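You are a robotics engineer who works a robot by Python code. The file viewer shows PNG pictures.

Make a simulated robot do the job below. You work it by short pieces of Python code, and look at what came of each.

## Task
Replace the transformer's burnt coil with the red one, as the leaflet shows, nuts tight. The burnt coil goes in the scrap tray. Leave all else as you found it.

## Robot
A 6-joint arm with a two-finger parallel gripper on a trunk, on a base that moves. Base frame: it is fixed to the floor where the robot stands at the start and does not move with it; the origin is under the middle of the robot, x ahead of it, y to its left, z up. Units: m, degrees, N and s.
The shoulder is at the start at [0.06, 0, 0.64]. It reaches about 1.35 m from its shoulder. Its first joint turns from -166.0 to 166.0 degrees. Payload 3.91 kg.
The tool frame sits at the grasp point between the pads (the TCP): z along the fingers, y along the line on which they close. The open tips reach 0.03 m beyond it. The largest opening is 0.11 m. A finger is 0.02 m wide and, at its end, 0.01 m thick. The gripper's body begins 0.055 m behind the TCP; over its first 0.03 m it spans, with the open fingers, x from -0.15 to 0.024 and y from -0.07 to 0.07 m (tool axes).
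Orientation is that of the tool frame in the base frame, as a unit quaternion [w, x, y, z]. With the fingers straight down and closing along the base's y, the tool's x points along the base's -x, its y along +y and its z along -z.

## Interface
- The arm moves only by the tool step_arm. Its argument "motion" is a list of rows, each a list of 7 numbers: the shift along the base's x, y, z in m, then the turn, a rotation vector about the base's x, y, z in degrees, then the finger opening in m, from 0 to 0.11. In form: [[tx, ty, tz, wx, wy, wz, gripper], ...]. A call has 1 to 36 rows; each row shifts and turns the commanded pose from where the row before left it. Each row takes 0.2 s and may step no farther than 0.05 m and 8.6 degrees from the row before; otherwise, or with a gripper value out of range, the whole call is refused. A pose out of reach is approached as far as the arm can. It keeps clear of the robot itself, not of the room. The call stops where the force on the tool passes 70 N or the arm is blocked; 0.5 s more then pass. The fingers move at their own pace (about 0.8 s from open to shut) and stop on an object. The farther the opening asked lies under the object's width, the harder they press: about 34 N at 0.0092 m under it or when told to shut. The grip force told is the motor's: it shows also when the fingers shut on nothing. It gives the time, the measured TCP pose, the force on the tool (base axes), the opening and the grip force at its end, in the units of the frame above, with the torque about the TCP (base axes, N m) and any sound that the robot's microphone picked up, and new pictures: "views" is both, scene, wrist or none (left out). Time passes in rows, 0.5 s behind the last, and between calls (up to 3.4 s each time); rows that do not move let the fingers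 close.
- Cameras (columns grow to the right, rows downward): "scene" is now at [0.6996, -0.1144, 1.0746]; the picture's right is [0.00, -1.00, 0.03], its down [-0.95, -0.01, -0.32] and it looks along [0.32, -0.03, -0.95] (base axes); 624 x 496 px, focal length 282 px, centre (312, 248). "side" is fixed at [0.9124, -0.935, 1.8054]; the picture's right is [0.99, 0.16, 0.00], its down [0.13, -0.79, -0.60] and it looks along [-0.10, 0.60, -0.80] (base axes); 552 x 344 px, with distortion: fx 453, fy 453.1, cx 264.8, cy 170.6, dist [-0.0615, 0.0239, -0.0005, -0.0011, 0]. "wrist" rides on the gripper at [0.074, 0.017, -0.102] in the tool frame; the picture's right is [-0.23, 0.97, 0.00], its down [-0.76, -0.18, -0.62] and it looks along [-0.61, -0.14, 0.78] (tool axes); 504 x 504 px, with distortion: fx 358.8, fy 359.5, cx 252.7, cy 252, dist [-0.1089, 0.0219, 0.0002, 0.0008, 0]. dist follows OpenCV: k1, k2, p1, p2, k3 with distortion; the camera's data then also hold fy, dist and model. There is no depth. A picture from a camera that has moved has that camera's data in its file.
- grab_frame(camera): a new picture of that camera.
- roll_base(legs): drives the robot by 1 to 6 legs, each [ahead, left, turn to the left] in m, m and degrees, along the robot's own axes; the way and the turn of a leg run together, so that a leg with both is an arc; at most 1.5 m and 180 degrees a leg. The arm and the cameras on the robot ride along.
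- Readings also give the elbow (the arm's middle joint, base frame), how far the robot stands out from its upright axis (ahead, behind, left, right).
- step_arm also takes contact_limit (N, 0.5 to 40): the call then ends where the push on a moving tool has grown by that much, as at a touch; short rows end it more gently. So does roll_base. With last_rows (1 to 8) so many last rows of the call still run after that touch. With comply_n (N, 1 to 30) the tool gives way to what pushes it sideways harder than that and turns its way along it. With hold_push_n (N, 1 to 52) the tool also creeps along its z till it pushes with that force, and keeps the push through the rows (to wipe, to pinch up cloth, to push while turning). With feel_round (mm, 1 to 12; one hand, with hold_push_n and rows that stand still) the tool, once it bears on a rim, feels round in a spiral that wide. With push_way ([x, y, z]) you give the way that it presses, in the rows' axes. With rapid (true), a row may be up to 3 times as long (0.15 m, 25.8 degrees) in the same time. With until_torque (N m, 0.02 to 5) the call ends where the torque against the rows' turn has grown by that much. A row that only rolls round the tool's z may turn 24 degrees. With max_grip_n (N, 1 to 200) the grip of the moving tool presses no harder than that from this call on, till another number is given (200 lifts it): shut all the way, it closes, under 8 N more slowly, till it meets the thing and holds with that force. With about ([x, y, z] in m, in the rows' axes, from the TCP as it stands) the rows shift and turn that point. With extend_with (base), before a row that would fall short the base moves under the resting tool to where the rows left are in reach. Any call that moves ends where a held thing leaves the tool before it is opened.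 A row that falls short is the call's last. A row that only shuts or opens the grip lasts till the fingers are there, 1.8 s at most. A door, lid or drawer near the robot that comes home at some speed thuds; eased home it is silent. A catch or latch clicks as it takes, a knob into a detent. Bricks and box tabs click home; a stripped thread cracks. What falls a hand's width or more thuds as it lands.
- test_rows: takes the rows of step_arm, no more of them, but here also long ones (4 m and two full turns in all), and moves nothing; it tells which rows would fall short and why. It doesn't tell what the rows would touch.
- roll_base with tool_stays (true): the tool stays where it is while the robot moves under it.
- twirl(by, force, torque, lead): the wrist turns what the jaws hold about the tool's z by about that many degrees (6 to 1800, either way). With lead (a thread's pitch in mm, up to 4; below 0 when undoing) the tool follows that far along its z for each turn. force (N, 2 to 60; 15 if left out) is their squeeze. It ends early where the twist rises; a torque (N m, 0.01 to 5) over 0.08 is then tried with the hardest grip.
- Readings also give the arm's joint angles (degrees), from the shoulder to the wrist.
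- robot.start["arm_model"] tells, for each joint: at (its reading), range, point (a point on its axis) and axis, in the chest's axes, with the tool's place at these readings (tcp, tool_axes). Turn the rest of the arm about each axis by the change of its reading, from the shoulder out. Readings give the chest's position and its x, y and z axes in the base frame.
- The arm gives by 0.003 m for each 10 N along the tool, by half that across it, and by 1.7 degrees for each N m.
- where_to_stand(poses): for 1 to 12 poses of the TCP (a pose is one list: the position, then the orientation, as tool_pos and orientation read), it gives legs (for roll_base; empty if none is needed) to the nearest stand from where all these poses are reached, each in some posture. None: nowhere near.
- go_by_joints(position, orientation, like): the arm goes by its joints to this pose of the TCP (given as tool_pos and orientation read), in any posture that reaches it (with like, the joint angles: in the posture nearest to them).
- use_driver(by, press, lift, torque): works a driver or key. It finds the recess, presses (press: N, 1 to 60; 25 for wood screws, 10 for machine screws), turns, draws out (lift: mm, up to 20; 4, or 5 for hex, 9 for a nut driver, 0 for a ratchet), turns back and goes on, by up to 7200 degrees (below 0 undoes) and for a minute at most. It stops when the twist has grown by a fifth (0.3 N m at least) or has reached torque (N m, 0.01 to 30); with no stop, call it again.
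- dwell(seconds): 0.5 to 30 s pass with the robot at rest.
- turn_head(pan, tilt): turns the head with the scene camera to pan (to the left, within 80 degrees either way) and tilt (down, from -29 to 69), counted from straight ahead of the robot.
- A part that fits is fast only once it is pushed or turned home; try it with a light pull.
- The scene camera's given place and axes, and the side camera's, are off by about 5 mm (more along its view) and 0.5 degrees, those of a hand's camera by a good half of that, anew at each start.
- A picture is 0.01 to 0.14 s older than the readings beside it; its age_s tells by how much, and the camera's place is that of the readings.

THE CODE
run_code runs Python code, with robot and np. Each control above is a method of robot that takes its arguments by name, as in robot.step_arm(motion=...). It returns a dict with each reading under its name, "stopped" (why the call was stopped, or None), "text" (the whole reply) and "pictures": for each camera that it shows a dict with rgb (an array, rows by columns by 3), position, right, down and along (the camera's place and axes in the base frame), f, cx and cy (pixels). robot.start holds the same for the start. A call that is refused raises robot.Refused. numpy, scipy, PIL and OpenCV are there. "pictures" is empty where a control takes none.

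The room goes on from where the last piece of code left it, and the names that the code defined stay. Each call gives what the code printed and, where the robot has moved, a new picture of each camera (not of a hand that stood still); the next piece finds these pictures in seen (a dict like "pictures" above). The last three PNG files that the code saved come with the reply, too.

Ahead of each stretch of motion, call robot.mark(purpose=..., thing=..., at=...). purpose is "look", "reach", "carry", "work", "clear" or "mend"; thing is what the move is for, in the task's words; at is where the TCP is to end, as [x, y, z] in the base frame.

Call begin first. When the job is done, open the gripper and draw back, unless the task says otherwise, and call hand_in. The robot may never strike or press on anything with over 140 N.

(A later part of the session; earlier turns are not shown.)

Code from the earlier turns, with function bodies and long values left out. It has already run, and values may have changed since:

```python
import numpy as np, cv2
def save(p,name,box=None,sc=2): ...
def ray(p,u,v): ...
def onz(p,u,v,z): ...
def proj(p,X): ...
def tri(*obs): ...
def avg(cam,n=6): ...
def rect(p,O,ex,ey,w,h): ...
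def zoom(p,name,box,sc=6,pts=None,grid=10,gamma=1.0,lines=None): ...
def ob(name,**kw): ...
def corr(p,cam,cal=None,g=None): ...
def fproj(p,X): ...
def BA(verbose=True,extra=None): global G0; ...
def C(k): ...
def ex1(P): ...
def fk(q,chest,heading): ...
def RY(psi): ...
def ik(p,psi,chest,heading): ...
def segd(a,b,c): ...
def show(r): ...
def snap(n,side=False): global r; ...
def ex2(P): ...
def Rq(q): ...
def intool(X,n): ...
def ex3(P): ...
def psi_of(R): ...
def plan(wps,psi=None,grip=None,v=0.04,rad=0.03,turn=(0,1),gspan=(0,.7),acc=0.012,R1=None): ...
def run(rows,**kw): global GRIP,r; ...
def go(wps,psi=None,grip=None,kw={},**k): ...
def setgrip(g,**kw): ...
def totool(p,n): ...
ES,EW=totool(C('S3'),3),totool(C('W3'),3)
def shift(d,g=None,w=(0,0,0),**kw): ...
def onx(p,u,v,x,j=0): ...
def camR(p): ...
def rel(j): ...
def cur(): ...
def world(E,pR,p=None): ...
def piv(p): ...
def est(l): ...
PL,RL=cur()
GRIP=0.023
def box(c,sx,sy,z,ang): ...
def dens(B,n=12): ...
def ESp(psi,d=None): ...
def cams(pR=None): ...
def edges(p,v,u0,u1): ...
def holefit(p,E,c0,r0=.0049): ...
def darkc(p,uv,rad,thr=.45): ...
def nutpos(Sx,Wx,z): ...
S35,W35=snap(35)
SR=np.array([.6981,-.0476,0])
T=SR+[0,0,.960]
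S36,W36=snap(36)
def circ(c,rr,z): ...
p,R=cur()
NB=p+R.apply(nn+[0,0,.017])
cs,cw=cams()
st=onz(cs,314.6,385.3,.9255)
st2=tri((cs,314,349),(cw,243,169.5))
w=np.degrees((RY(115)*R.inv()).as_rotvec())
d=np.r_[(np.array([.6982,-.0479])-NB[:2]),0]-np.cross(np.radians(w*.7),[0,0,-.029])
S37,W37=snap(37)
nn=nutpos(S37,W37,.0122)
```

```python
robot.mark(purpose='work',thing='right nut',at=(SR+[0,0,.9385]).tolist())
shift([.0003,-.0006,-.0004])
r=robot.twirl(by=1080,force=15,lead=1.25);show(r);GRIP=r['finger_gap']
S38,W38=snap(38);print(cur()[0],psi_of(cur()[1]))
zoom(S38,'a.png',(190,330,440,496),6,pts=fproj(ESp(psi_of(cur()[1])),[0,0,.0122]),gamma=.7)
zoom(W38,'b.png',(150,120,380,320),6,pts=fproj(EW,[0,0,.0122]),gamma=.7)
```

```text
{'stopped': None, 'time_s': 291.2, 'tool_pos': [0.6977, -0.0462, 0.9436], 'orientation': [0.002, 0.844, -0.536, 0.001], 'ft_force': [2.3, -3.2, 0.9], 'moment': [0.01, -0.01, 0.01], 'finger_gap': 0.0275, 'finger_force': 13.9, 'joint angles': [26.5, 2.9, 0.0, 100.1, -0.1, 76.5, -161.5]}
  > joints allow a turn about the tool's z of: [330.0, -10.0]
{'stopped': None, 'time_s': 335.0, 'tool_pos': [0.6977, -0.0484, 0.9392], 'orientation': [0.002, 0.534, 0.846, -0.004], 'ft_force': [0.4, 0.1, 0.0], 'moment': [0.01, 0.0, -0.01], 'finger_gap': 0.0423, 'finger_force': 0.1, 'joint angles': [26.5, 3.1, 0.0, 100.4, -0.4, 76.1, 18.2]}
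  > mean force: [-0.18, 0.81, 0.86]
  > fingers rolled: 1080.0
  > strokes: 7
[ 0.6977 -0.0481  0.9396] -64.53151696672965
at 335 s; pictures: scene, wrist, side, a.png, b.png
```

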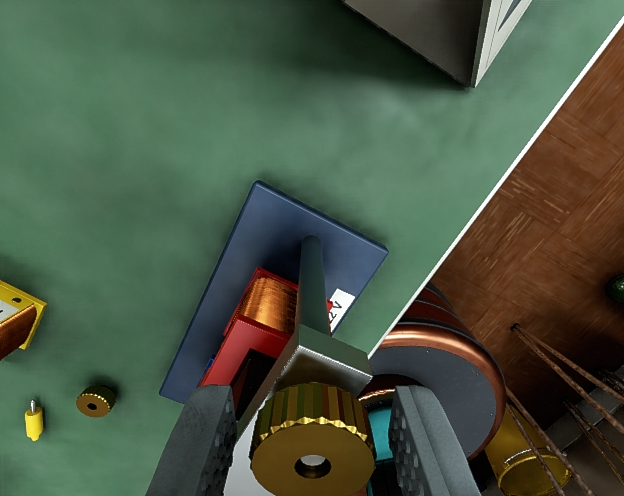

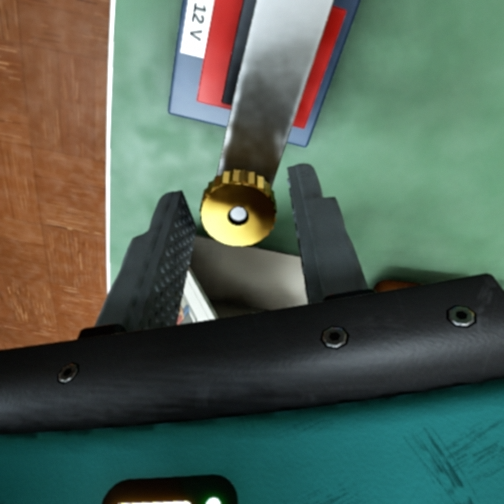

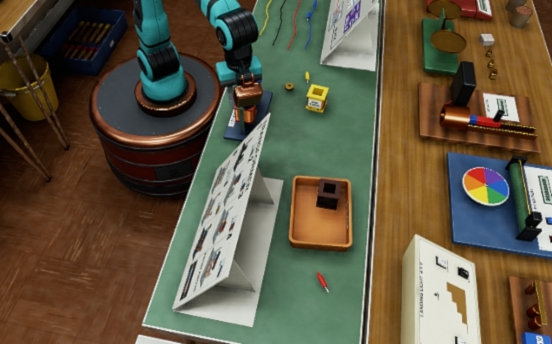

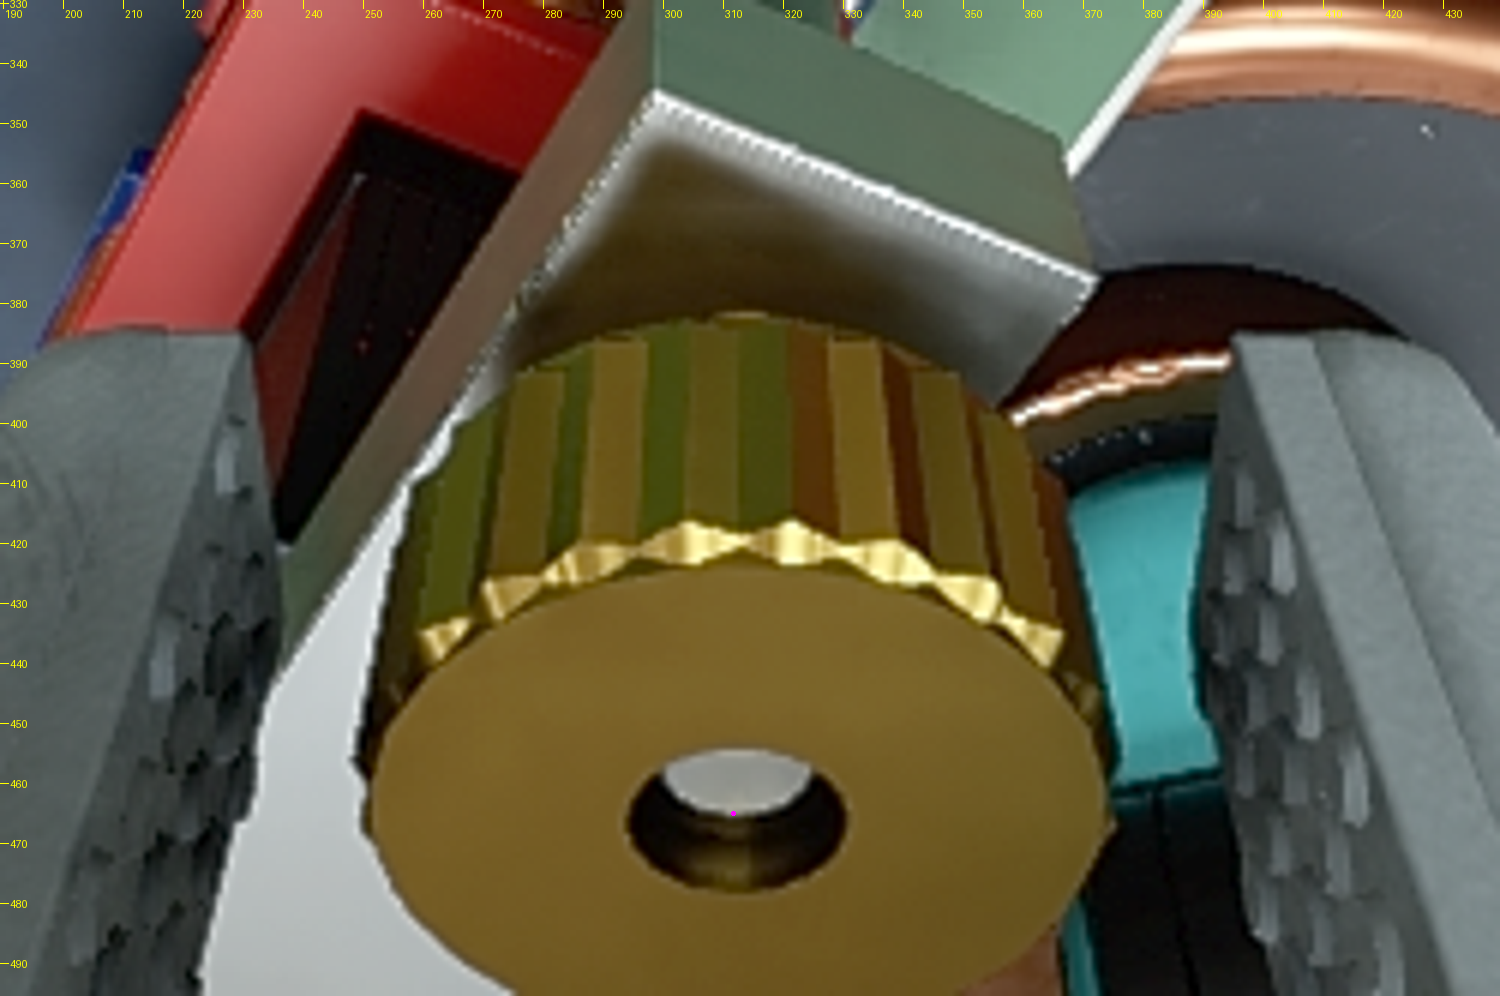

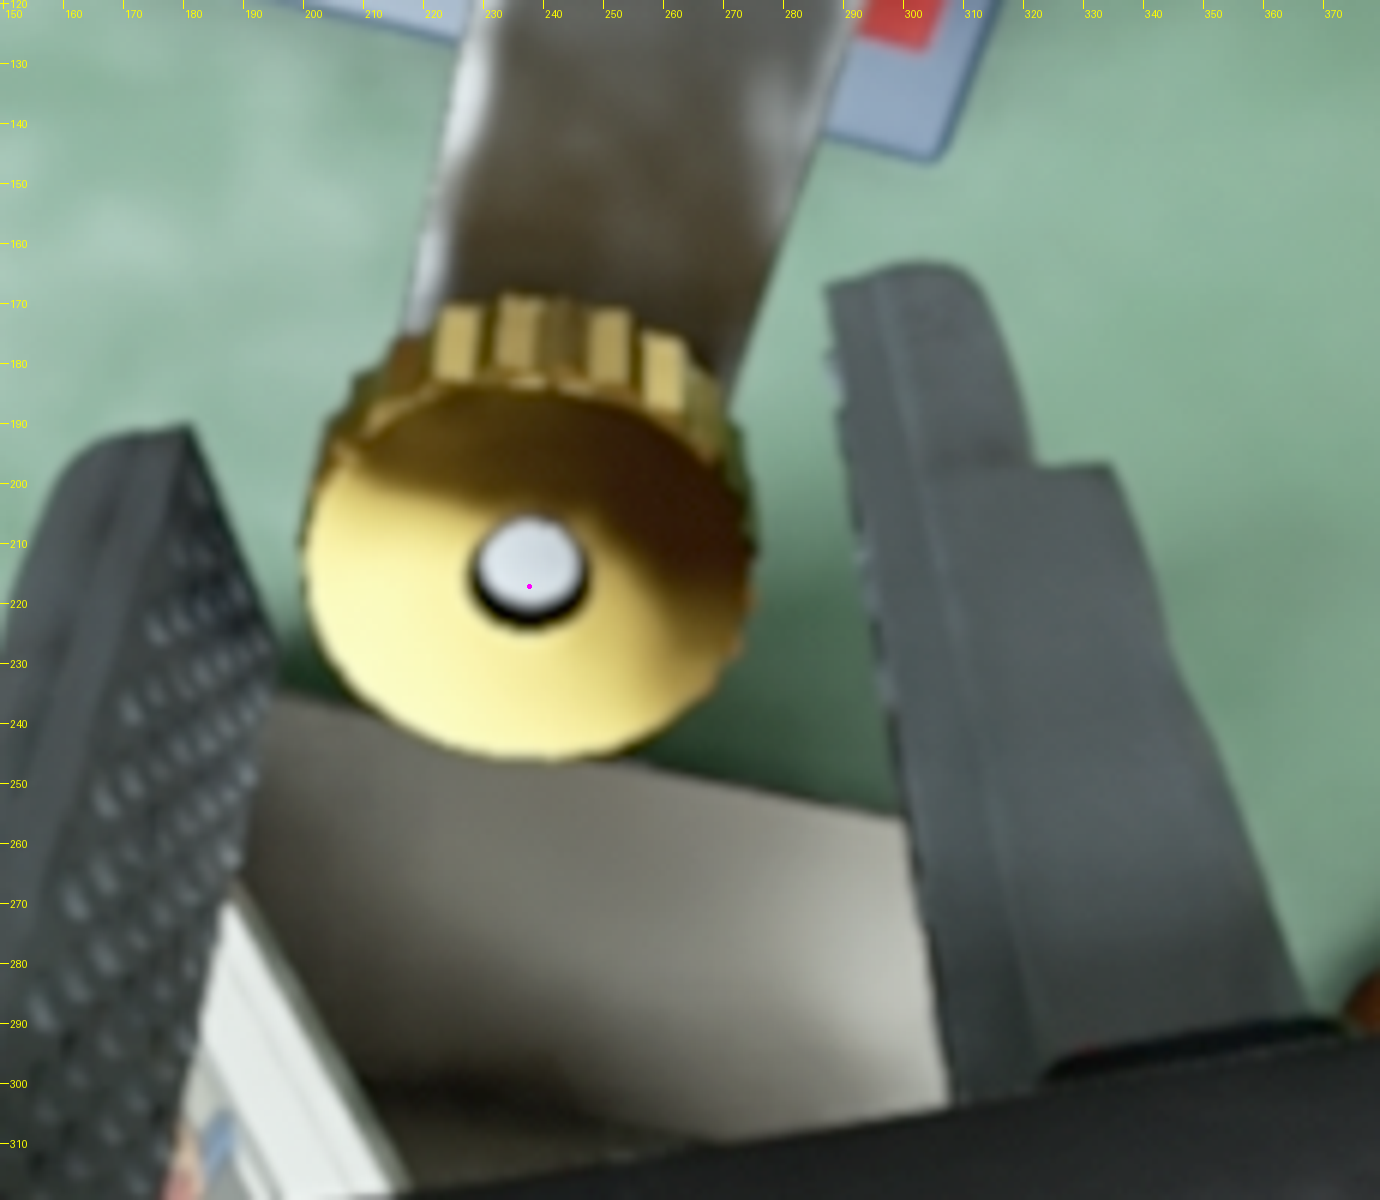

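```python
r=robot.twirl(by=620,force=15,torque=0.5,lead=1.25);show(r);GRIP=r['finger_gap']
S39,W39=snap(39);print(cur()[0],psi_of(cur()[1]))
zoom(S39,'a.png',(190,330,440,496),6,pts=fproj(ESp(psi_of(cur()[1])),[0,0,.0122]),gamma=.7)
zoom(W39,'b.png',(150,120,380,320),6,pts=fproj(EW,[0,0,.0122]),gamma=.7)
```

```text
{'stopped': 'the twist at the wrist rose to the torque asked for', 'time_s': 366.0, 'tool_pos': [0.6972, -0.0487, 0.9395], 'orientation': [0.002, 0.406, 0.914, -0.002], 'ft_force': [-0.2, 0.8, -0.1], 'moment': [-0.02, 0.0, -0.03], 'finger_gap': 0.0429, 'finger_force': 0.1, 'joint angles': [26.6, 3.0, 0.0, 100.5, -0.1, 76.0, 1.5]}
  > mean force: [0.58, 0.29, 0.1]
  > fingers rolled: 395.0
  > strokes: 6
  > stopped: the twist at the wrist rose to the torque asked for
[ 0.6975 -0.048   0.9389] -47.9364026296784
at 366 s; pictures: scene, wrist, side, a.png, b.png
```

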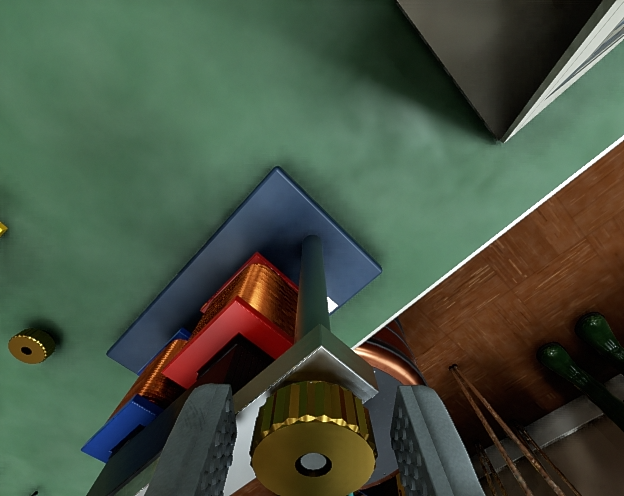

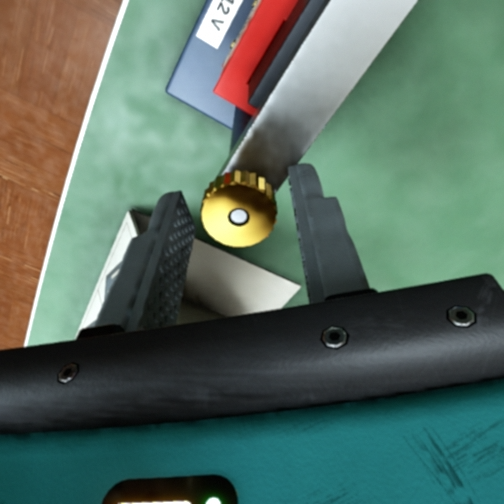

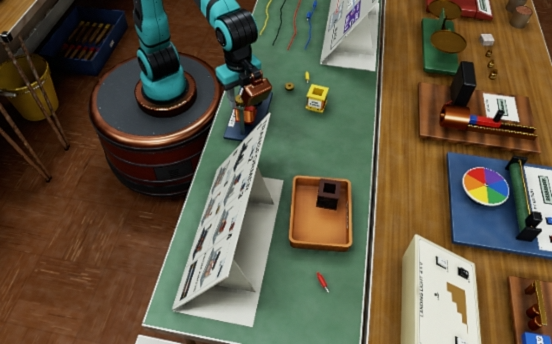

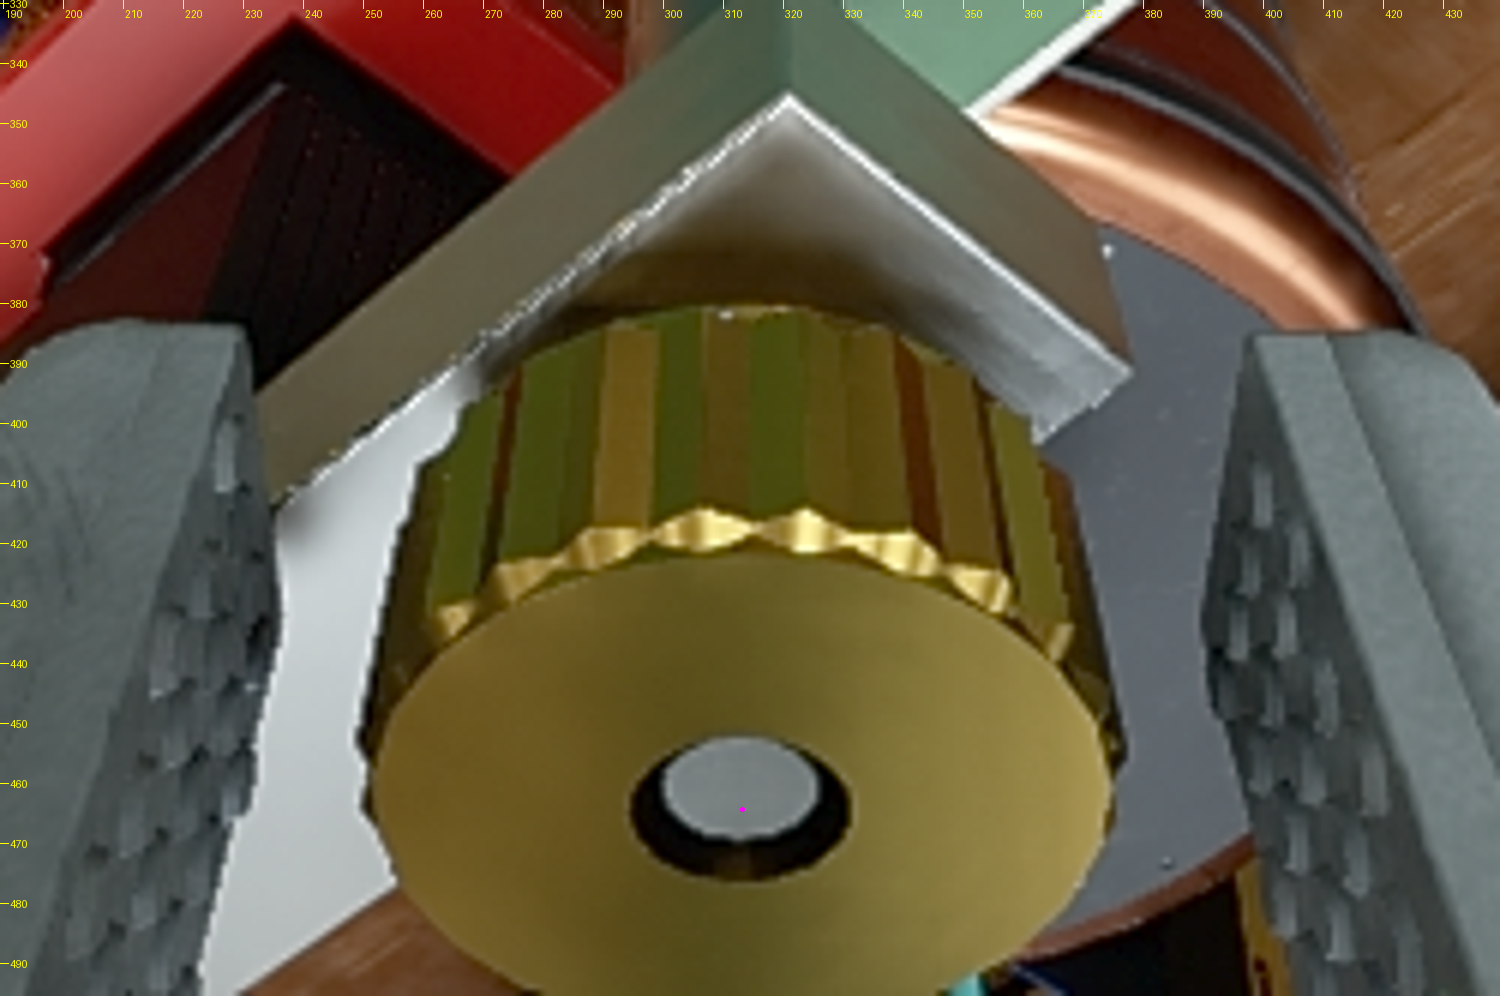

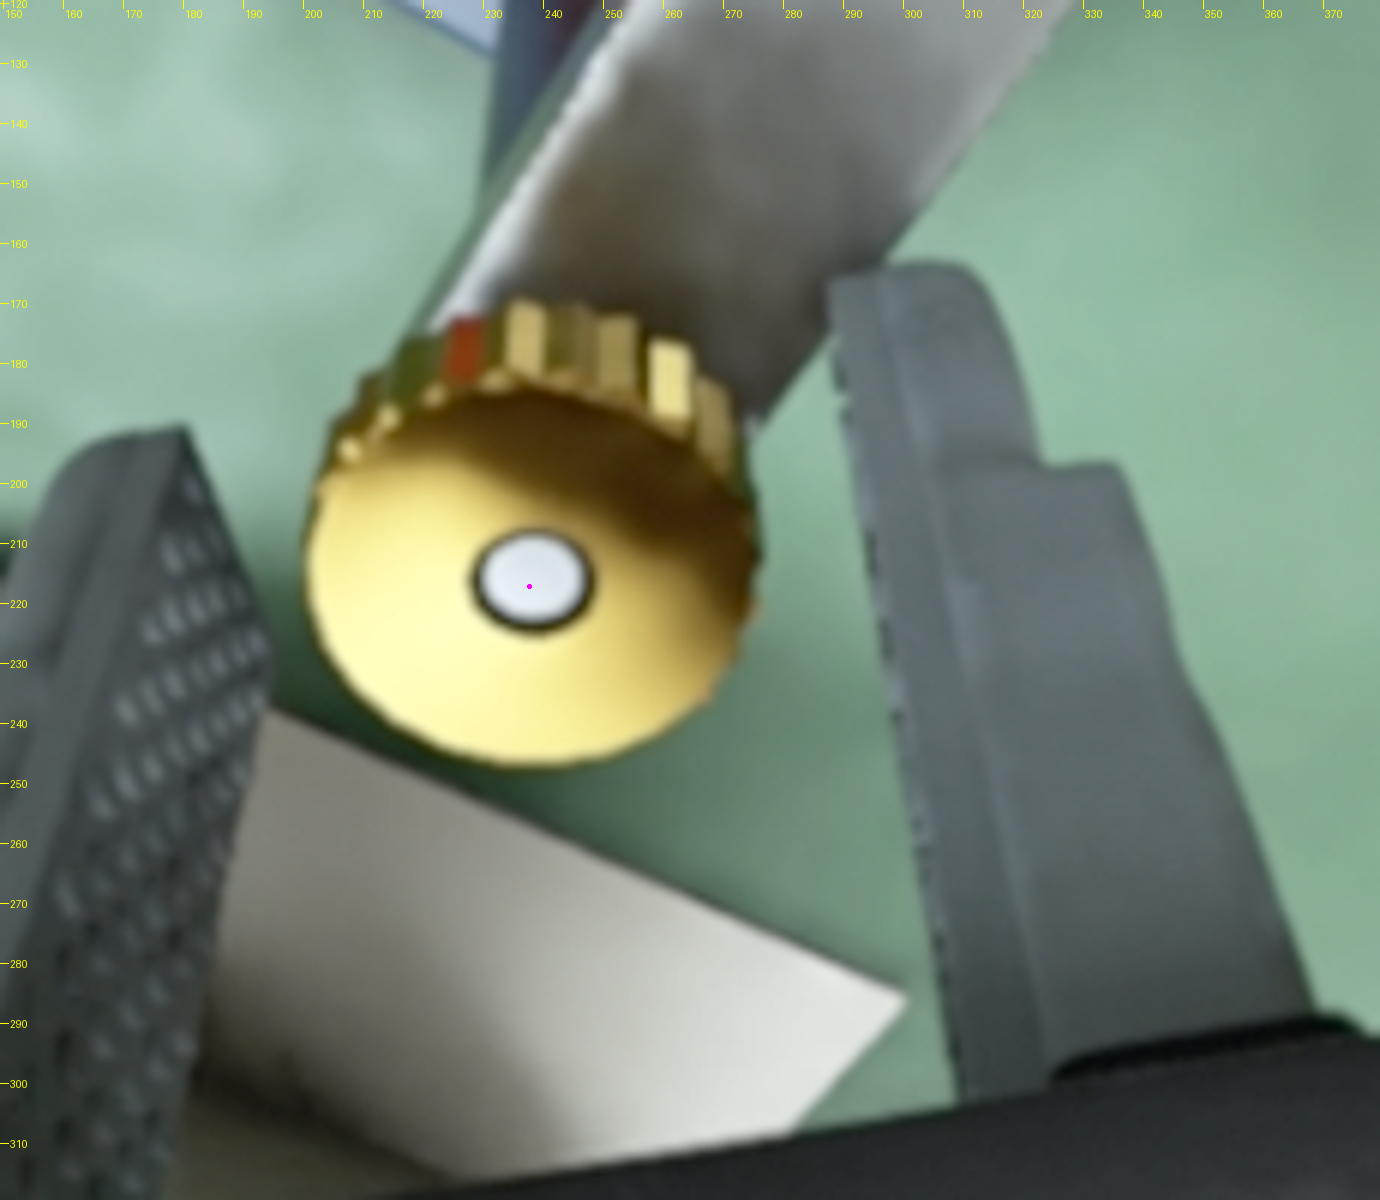

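```python
G=PL.copy()
robot.mark(purpose='reach',thing='left nut',at=G.tolist())
p,R=cur()
go([p+[0,0,.045],G+[-.005,-.01,.175],G+[0,0,.06],G+[0,0,.014]],psi=70,grip=.042,rad=[.025,.08,.015],turn=(.08,.8),acc=.008)
S40,W40=snap(40);print(cur()[0],psi_of(cur()[1]),PL)
nn=nutpos(S40,W40,.027);print(cur()[0]+cur()[1].apply(nn))
```

```text
{'stopped': None, 'time_s': 372.1, 'tool_pos': [0.8114, 0.1868, 0.8095], 'orientation': [0.0, -0.573, 0.82, 0.0], 'ft_force': [-0.5, 0.5, 0.8], 'moment': [0.04, 0.01, 0.01], 'finger_gap': 0.0429, 'finger_force': 0.0, 'joint angles': [2.0, 3.0, 0.0, 114.7, 0.0, 62.1, -91.8]}
  > joints allow a turn about the tool's z of: [260.0, -80.0]
[0.8113 0.1867 0.8089] 69.91016606495278 [0.8107 0.1857 0.7946]
nut [319.9325 411.0274] [ 29  21 474] [237.5149 192.2596] [ 18  16 235] (array([ 0.002 , -0.    ,  0.0284]), [0.0001, 0.0001])
[0.8106 0.1848 0.7805]
at 372 s; pictures: scene, wrist, side
```

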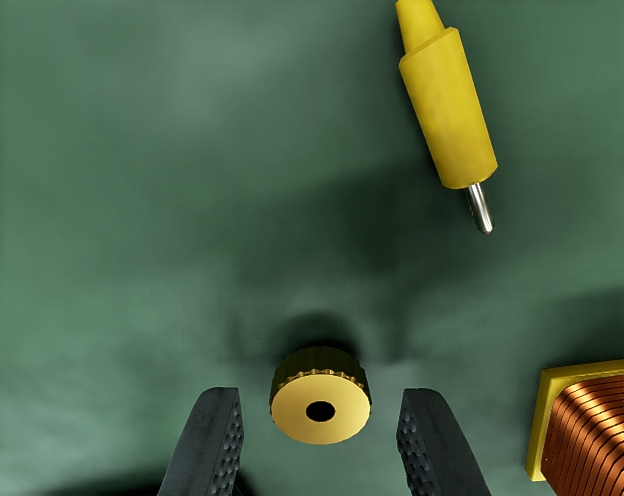

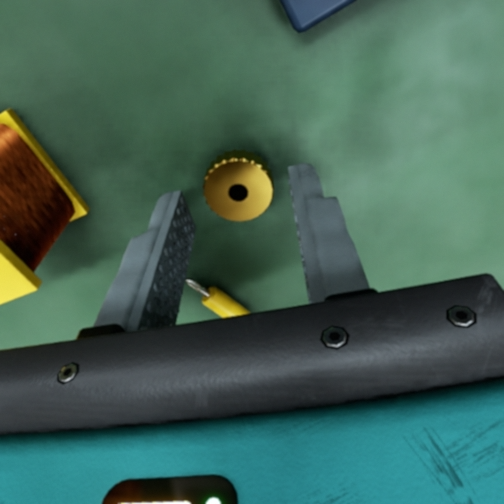

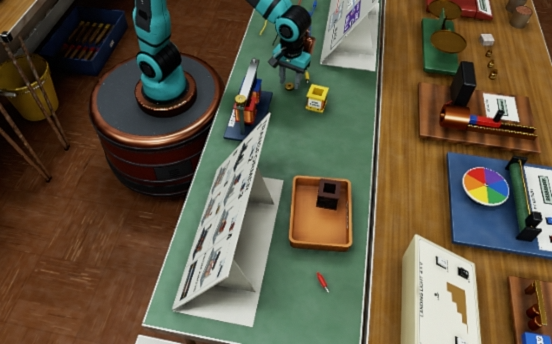

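```python
d=cur()[1].apply([.0017,0,nn[2]-.0135])
run([list(d*a)+[0,0,0,g] for a,g in((.3,.042),(.45,.038),(.25,.038))])
S41,W41=snap(41);print(cur()[0]);nn=nutpos(S41,W41,.0132)
assert np.hypot(*nn[:2])<.0012
setgrip(0.023)
SL=np.array([.7049,.1283,0])
robot.mark(purpose='carry',thing='left nut',at=(SL+[0,0,.944]).tolist())
p,R=cur();T=SL+[0,0,.961]
go([p+[0,0,.195],T+[0,0,.035],T],psi=125,rad=[.055,.025],turn=(.35,.9),acc=.008)
S42,W42=snap(42);print(cur()[0],psi_of(cur()[1]));nn=nutpos(S42,W42,.0125)
p,R=cur();NB=p+R.apply(nn+[0,0,.017]);print('nut bottom',NB);cs,cw=cams()
zoom(S42,'a.png',(250,300,390,420),8,lines=[fproj(cs,circ(NB,.004,.9092)),fproj(cs,circ(NB,.003,.9258))],gamma=.7)
zoom(W42,'b.png',(190,120,300,220),9,lines=[fproj(cw,circ(NB,.004,.9092))],gamma=.7)
```

```text
{'stopped': None, 'time_s': 373.3, 'tool_pos': [0.8108, 0.1838, 0.7938], 'orientation': [0.0, -0.573, 0.82, 0.0], 'ft_force': [-0.1, 1.0, 0.3], 'moment': [0.01, -0.04, 0.01], 'finger_gap': 0.0384, 'finger_force': 0.1, 'joint angles': [2.3, 3.6, 0.0, 115.6, 0.0, 60.6, -92.1]}
  > joints allow a turn about the tool's z of: [260.0, -80.0]
[0.8106 0.184  0.7939]
nut [320.5352 457.4304] [ 36  24 639] [238.8996 216.0695] [ 20  17 259] (array([-0.0008,  0.0002,  0.0141]), [0.0, 0.0])
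{'stopped': None, 'time_s': 373.9, 'tool_pos': [0.8106, 0.1839, 0.7935], 'orientation': [-0.001, -0.573, 0.82, 0.001], 'ft_force': [0.6, 0.0, -0.3], 'moment': [0.02, -0.01, -0.02], 'finger_gap': 0.027, 'finger_force': 14.5, 'joint angles': [2.3, 3.6, 0.0, 115.6, 0.0, 60.6, -92.1]}
  > mean force: [0.2, 0.02, 0.12]
  > joints allow a turn about the tool's z of: [260.0, -80.0]
{'stopped': None, 'time_s': 377.8, 'tool_pos': [0.7054, 0.1293, 0.9607], 'orientation': [-0.003, 0.887, -0.462, -0.003], 'ft_force': [0.7, -0.1, -1.0], 'moment': [-0.02, -0.01, -0.01], 'finger_gap': 0.027, 'finger_force': 15.1, 'joint angles': [12.6, -7.2, 0.0, 109.0, 0.4, 78.4, -157.5]}
  > joints allow a turn about the tool's z of: [330.0, -10.0]
[0.7052 0.1287 0.9604] 124.98708335189326
nut [319.0531 461.8535] [ 35  23 621] [238.7235 216.4583] [ 20  16 264] (array([-0.0008,  0.    ,  0.0138]), [0.0001, 0.0001])
nut bottom [0.7046 0.1296 0.9296]
at 378 s; pictures: scene, wrist, side, a.png, b.png
```

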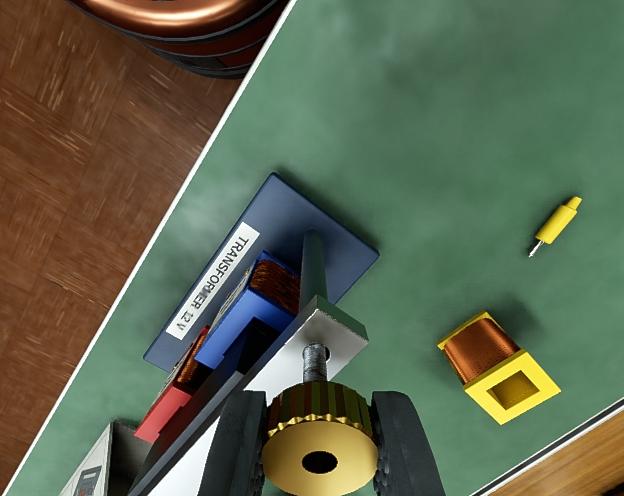

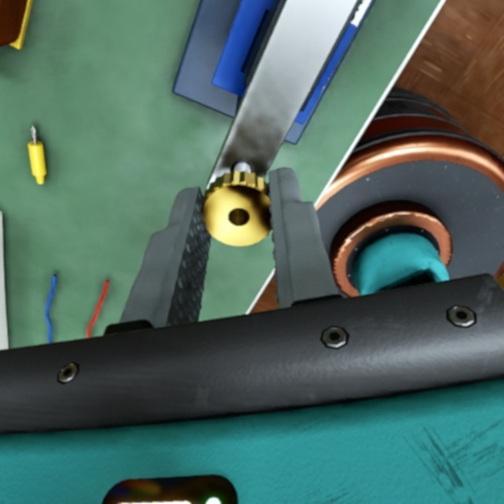

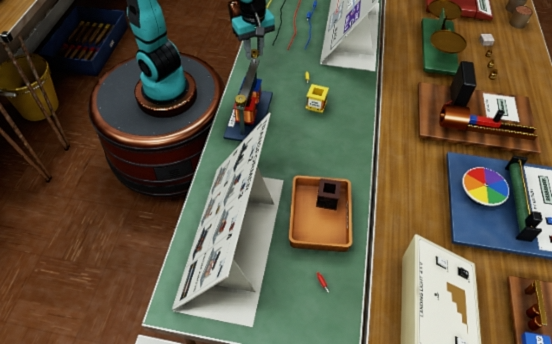

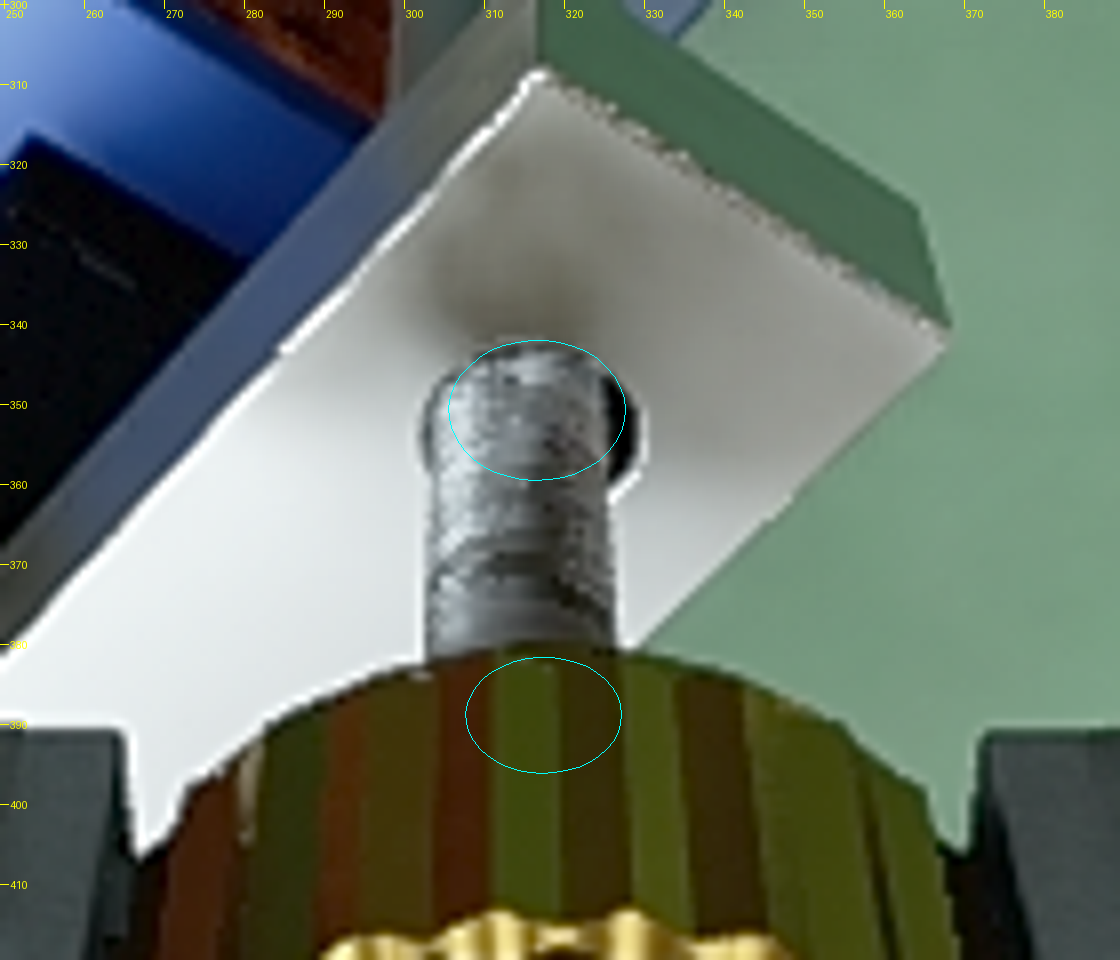

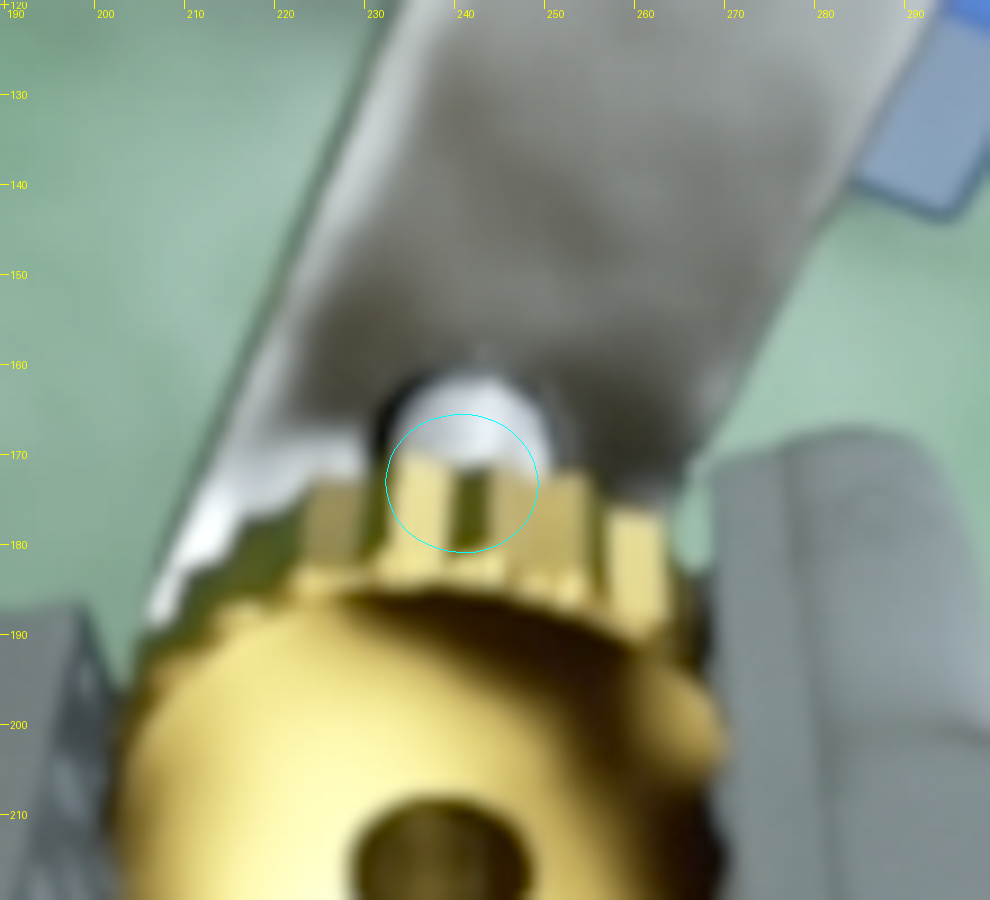

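```python
st2=tri((cs,314.3,353),(cw,241.8,169.6));print(st2,NB)
d=np.r_[st2[0][:2]-NB[:2],0]*.85;print(d)
run([[d[0],d[1],-.0005,0,0,0,GRIP],[0,0,-.001,0,0,0,GRIP]]+[[0,0,-.002,0,0,0,GRIP]]*9,contact_limit=4)
S43,W43=snap(43);print(cur()[0],psi_of(cur()[1]));nn=nutpos(S43,W43,.0135);print(cur()[0]+cur()[1].apply(nn))
zoom(S43,'a.png',(230,330,410,496),6,gamma=.7)
```

```text
(array([0.7048, 0.1279, 0.9086]), [0.0, 0.0]) [0.7046 0.1296 0.9296]
[ 0.0001 -0.0014  0.    ]
{'stopped': "stopped in row 11: the force on the tool changed by as much as was asked; the commanded pose now lies on the row's line, as far along as the tool got", 'time_s': 380.6, 'tool_pos': [0.706, 0.1265, 0.9446], 'orientation': [-0.003, 0.887, -0.462, -0.003], 'ft_force': [-1.8, -0.2, 0.8], 'moment': [-0.01, 0.0, -0.03], 'finger_gap': 0.027, 'finger_force': 14.9, 'joint angles': [12.7, -6.9, 0.0, 110.3, 0.4, 76.8, -157.6]}
  > joints allow a turn about the tool's z of: [330.0, -10.0]
  > stopped in row 11: the force on the tool changed by as much as was asked; the commanded pose now lies on the row's line, as far along as the tool got
[0.7055 0.127  0.945 ] 124.98946827225967
nut [319.1349 460.6349] [ 35  23 630] [238.5676 218.5514] [ 20  13 185] (array([-0.0015, -0.0001,  0.0136]), [0.0, 0.0])
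[0.7047 0.1284 0.9314]
at 381 s; pictures: scene, wrist, side, a.png
```

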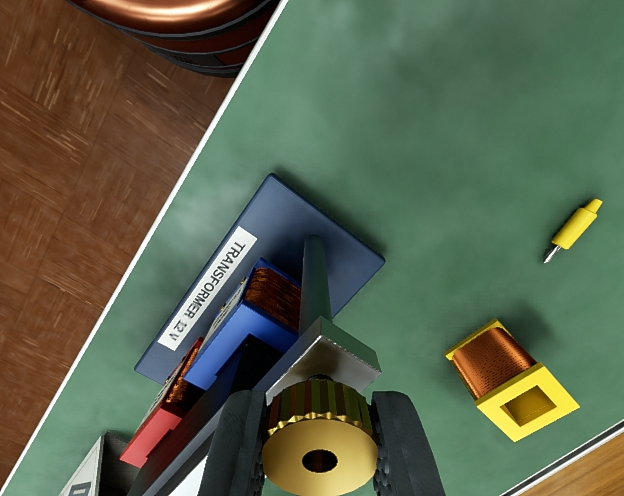

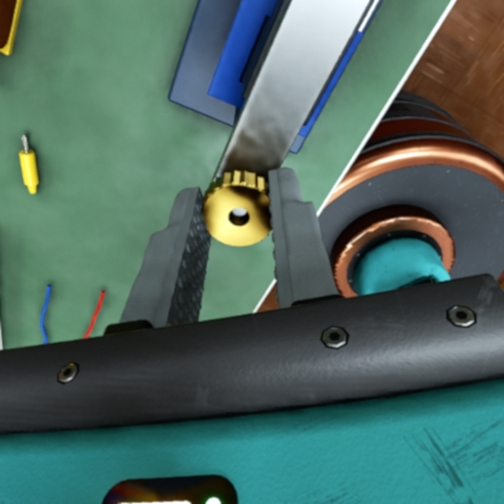

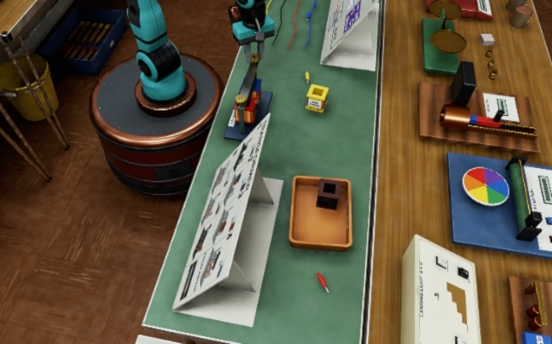

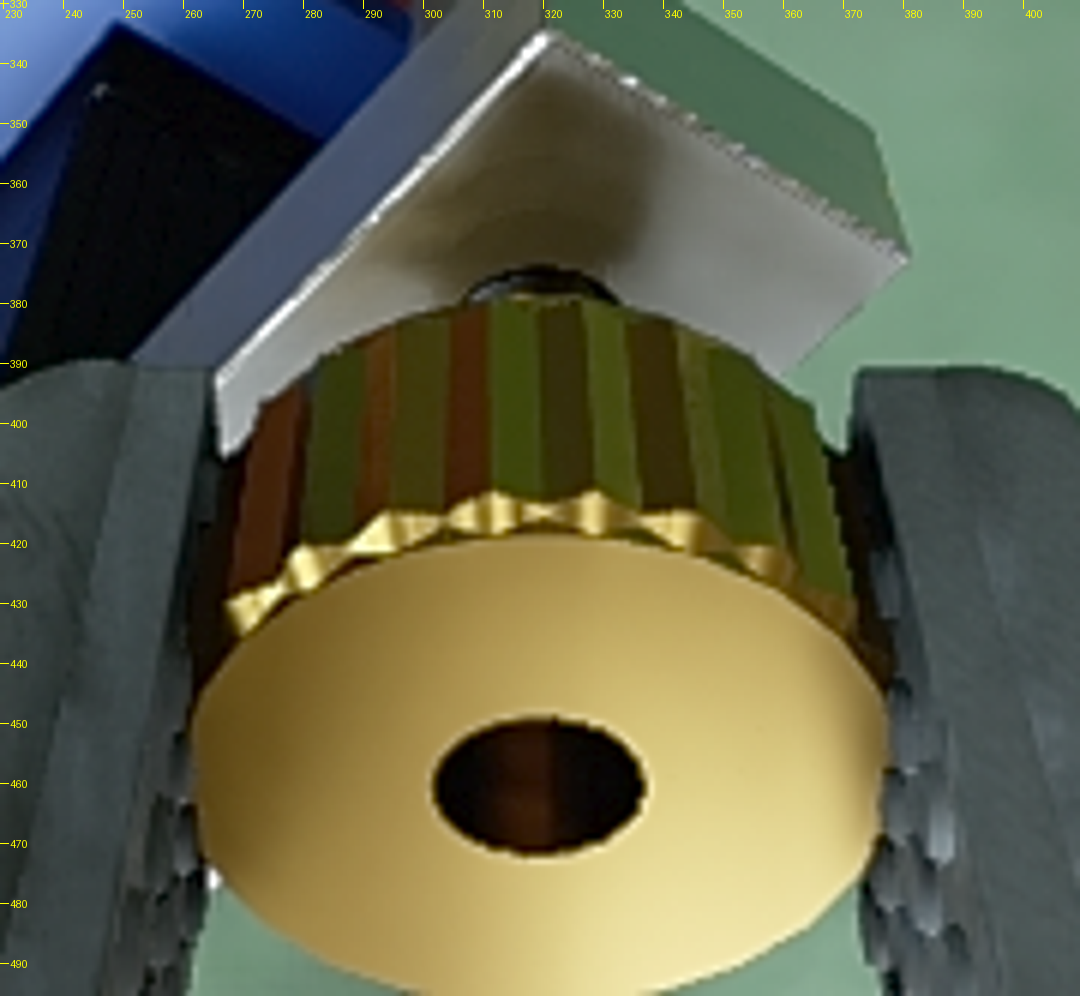

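```python
robot.mark(purpose='work',thing='left nut',at=(SL+[0,0,.94]).tolist())
p,R=cur();ab=R.apply([-.001,0,0]);ab[2]=0
run([[0,0,-.0003,0,0,-6,GRIP]]+[[0,0,-.00003,0,0,-8.5,GRIP]]*17,about=ab.tolist())
p,R=cur();print(p,psi_of(R))
setgrip(0.04)
S44,W44=snap(44);print(cur()[0],psi_of(cur()[1]))
zoom(S44,'a.png',(230,380,410,496),6,pts=fproj(ESp(psi_of(cur()[1])),[0,0,.0136]),gamma=.7)
zoom(W44,'b.png',(180,160,300,260),8,pts=fproj(EW,[0,0,.0136]),gamma=.7)
```

```text
{'stopped': None, 'time_s': 384.9, 'tool_pos': [0.7038, 0.1296, 0.9453], 'orientation': [0.003, 0.219, 0.976, 0.0], 'ft_force': [0.3, 3.0, 3.4], 'moment': [-0.02, -0.01, 0.02], 'finger_gap': 0.027, 'finger_force': 14.8, 'joint angles': [12.5, -7.3, 0.0, 110.8, 0.0, 76.1, -7.2]}
  > joints allow a turn about the tool's z of: [180.0, -160.0]
[0.7043 0.1289 0.9445] -25.285215827737208
{'stopped': None, 'time_s': 386.2, 'tool_pos': [0.7036, 0.1294, 0.9451], 'orientation': [0.002, 0.218, 0.976, 0.0], 'ft_force': [-0.7, 0.3, 0.0], 'moment': [-0.04, 0.01, -0.03], 'finger_gap': 0.0403, 'finger_force': 0.1, 'joint angles': [12.5, -7.3, 0.0, 110.8, 0.0, 76.1, -7.2]}
  > mean force: [0.12, 0.27, 0.05]
  > joints allow a turn about the tool's z of: [180.0, -160.0]
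[0.7041 0.1287 0.9443] -25.206309815562005
at 386 s; pictures: scene, wrist, side, a.png, b.png
```

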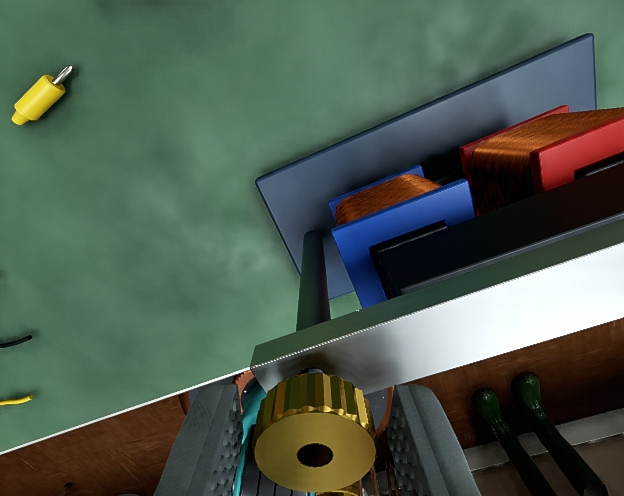

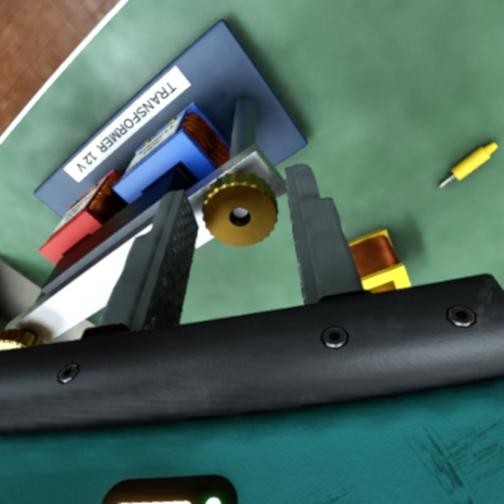

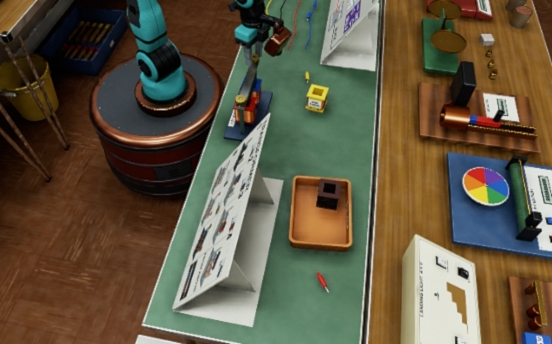

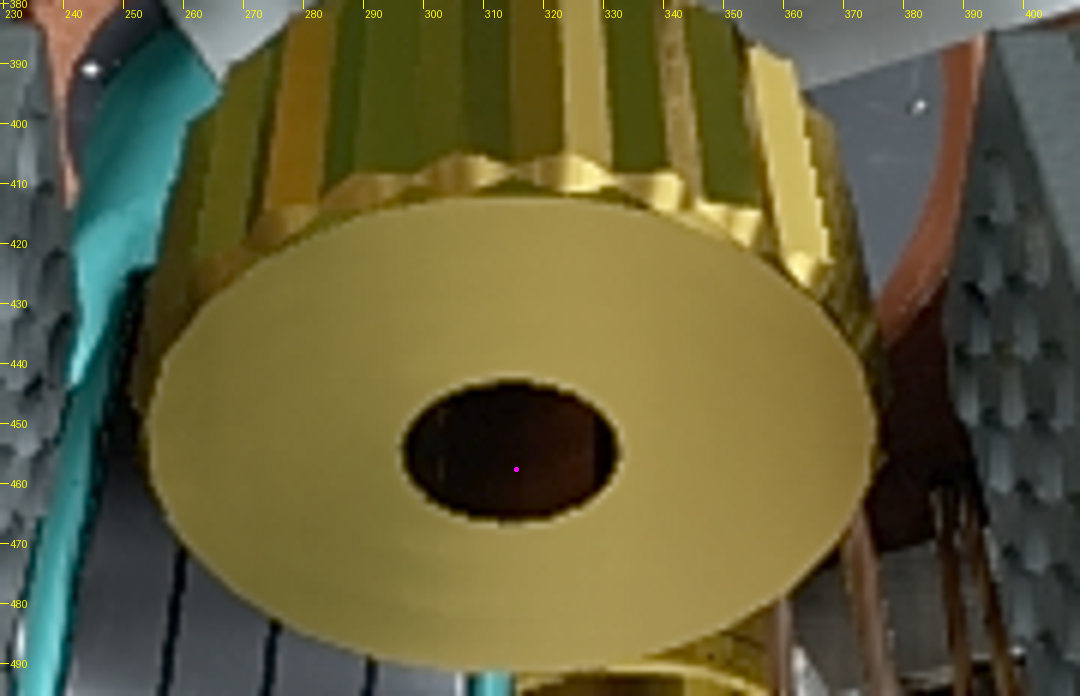

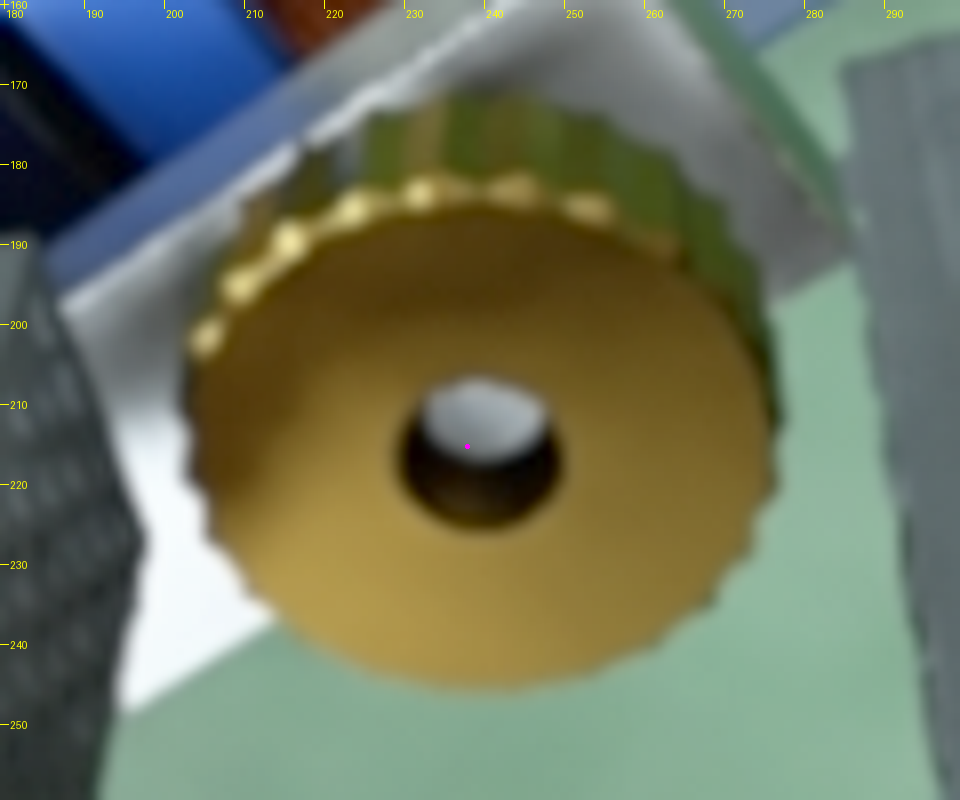

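```python
p,R=cur();nn=tri((ESp(psi_of(R)),314.6,454.5),(EW,239.5,216.3));print(nn,p+R.apply(nn[0]))
shift(R.apply([nn[0][0]*.9,nn[0][1]*.9,0]))
r=robot.twirl(by=1500,force=15,torque=0.5,lead=1.25);show(r);GRIP=r['finger_gap']
S45,W45=snap(45);print(cur()[0],psi_of(cur()[1]))
zoom(S45,'a.png',(190,330,440,496),6,pts=fproj(ESp(psi_of(cur()[1])),[0,0,.0136]),gamma=.7)
zoom(W45,'b.png',(150,120,380,320),6,pts=fproj(EW,[0,0,.0136]),gamma=.7)
```

```text
(array([-0.0008,  0.0003,  0.0139]), [0.0001, 0.0001]) [0.705  0.1286 0.9305]
{'stopped': None, 'time_s': 386.6, 'tool_pos': [0.7038, 0.1294, 0.9452], 'orientation': [0.002, 0.218, 0.976, 0.0], 'ft_force': [0.4, -0.1, -0.7], 'moment': [0.01, 0.0, 0.03], 'finger_gap': 0.0403, 'finger_force': 0.0, 'joint angles': [12.5, -7.3, 0.0, 110.8, 0.0, 76.1, -7.2]}
  > joints allow a turn about the tool's z of: [180.0, -160.0]
{'stopped': 'the twist at the wrist rose to the torque asked for', 'time_s': 456.0, 'tool_pos': [0.705, 0.1278, 0.9385], 'orientation': [0.001, 0.325, 0.946, 0.001], 'ft_force': [0.6, 0.1, 0.1], 'moment': [0.0, -0.02, -0.03], 'finger_gap': 0.0431, 'finger_force': 0.1, 'joint angles': [12.5, -7.1, 0.0, 111.2, 0.2, 75.6, 5.4]}
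  > mean force: [0.0, 0.14, 0.14]
  > fingers rolled: 1321.0
  > strokes: 11
  > stopped: the twist at the wrist rose to the torque asked for
[0.7047 0.128  0.9382] -37.90555481060854
at 456 s; pictures: scene, wrist, side, a.png, b.png
```

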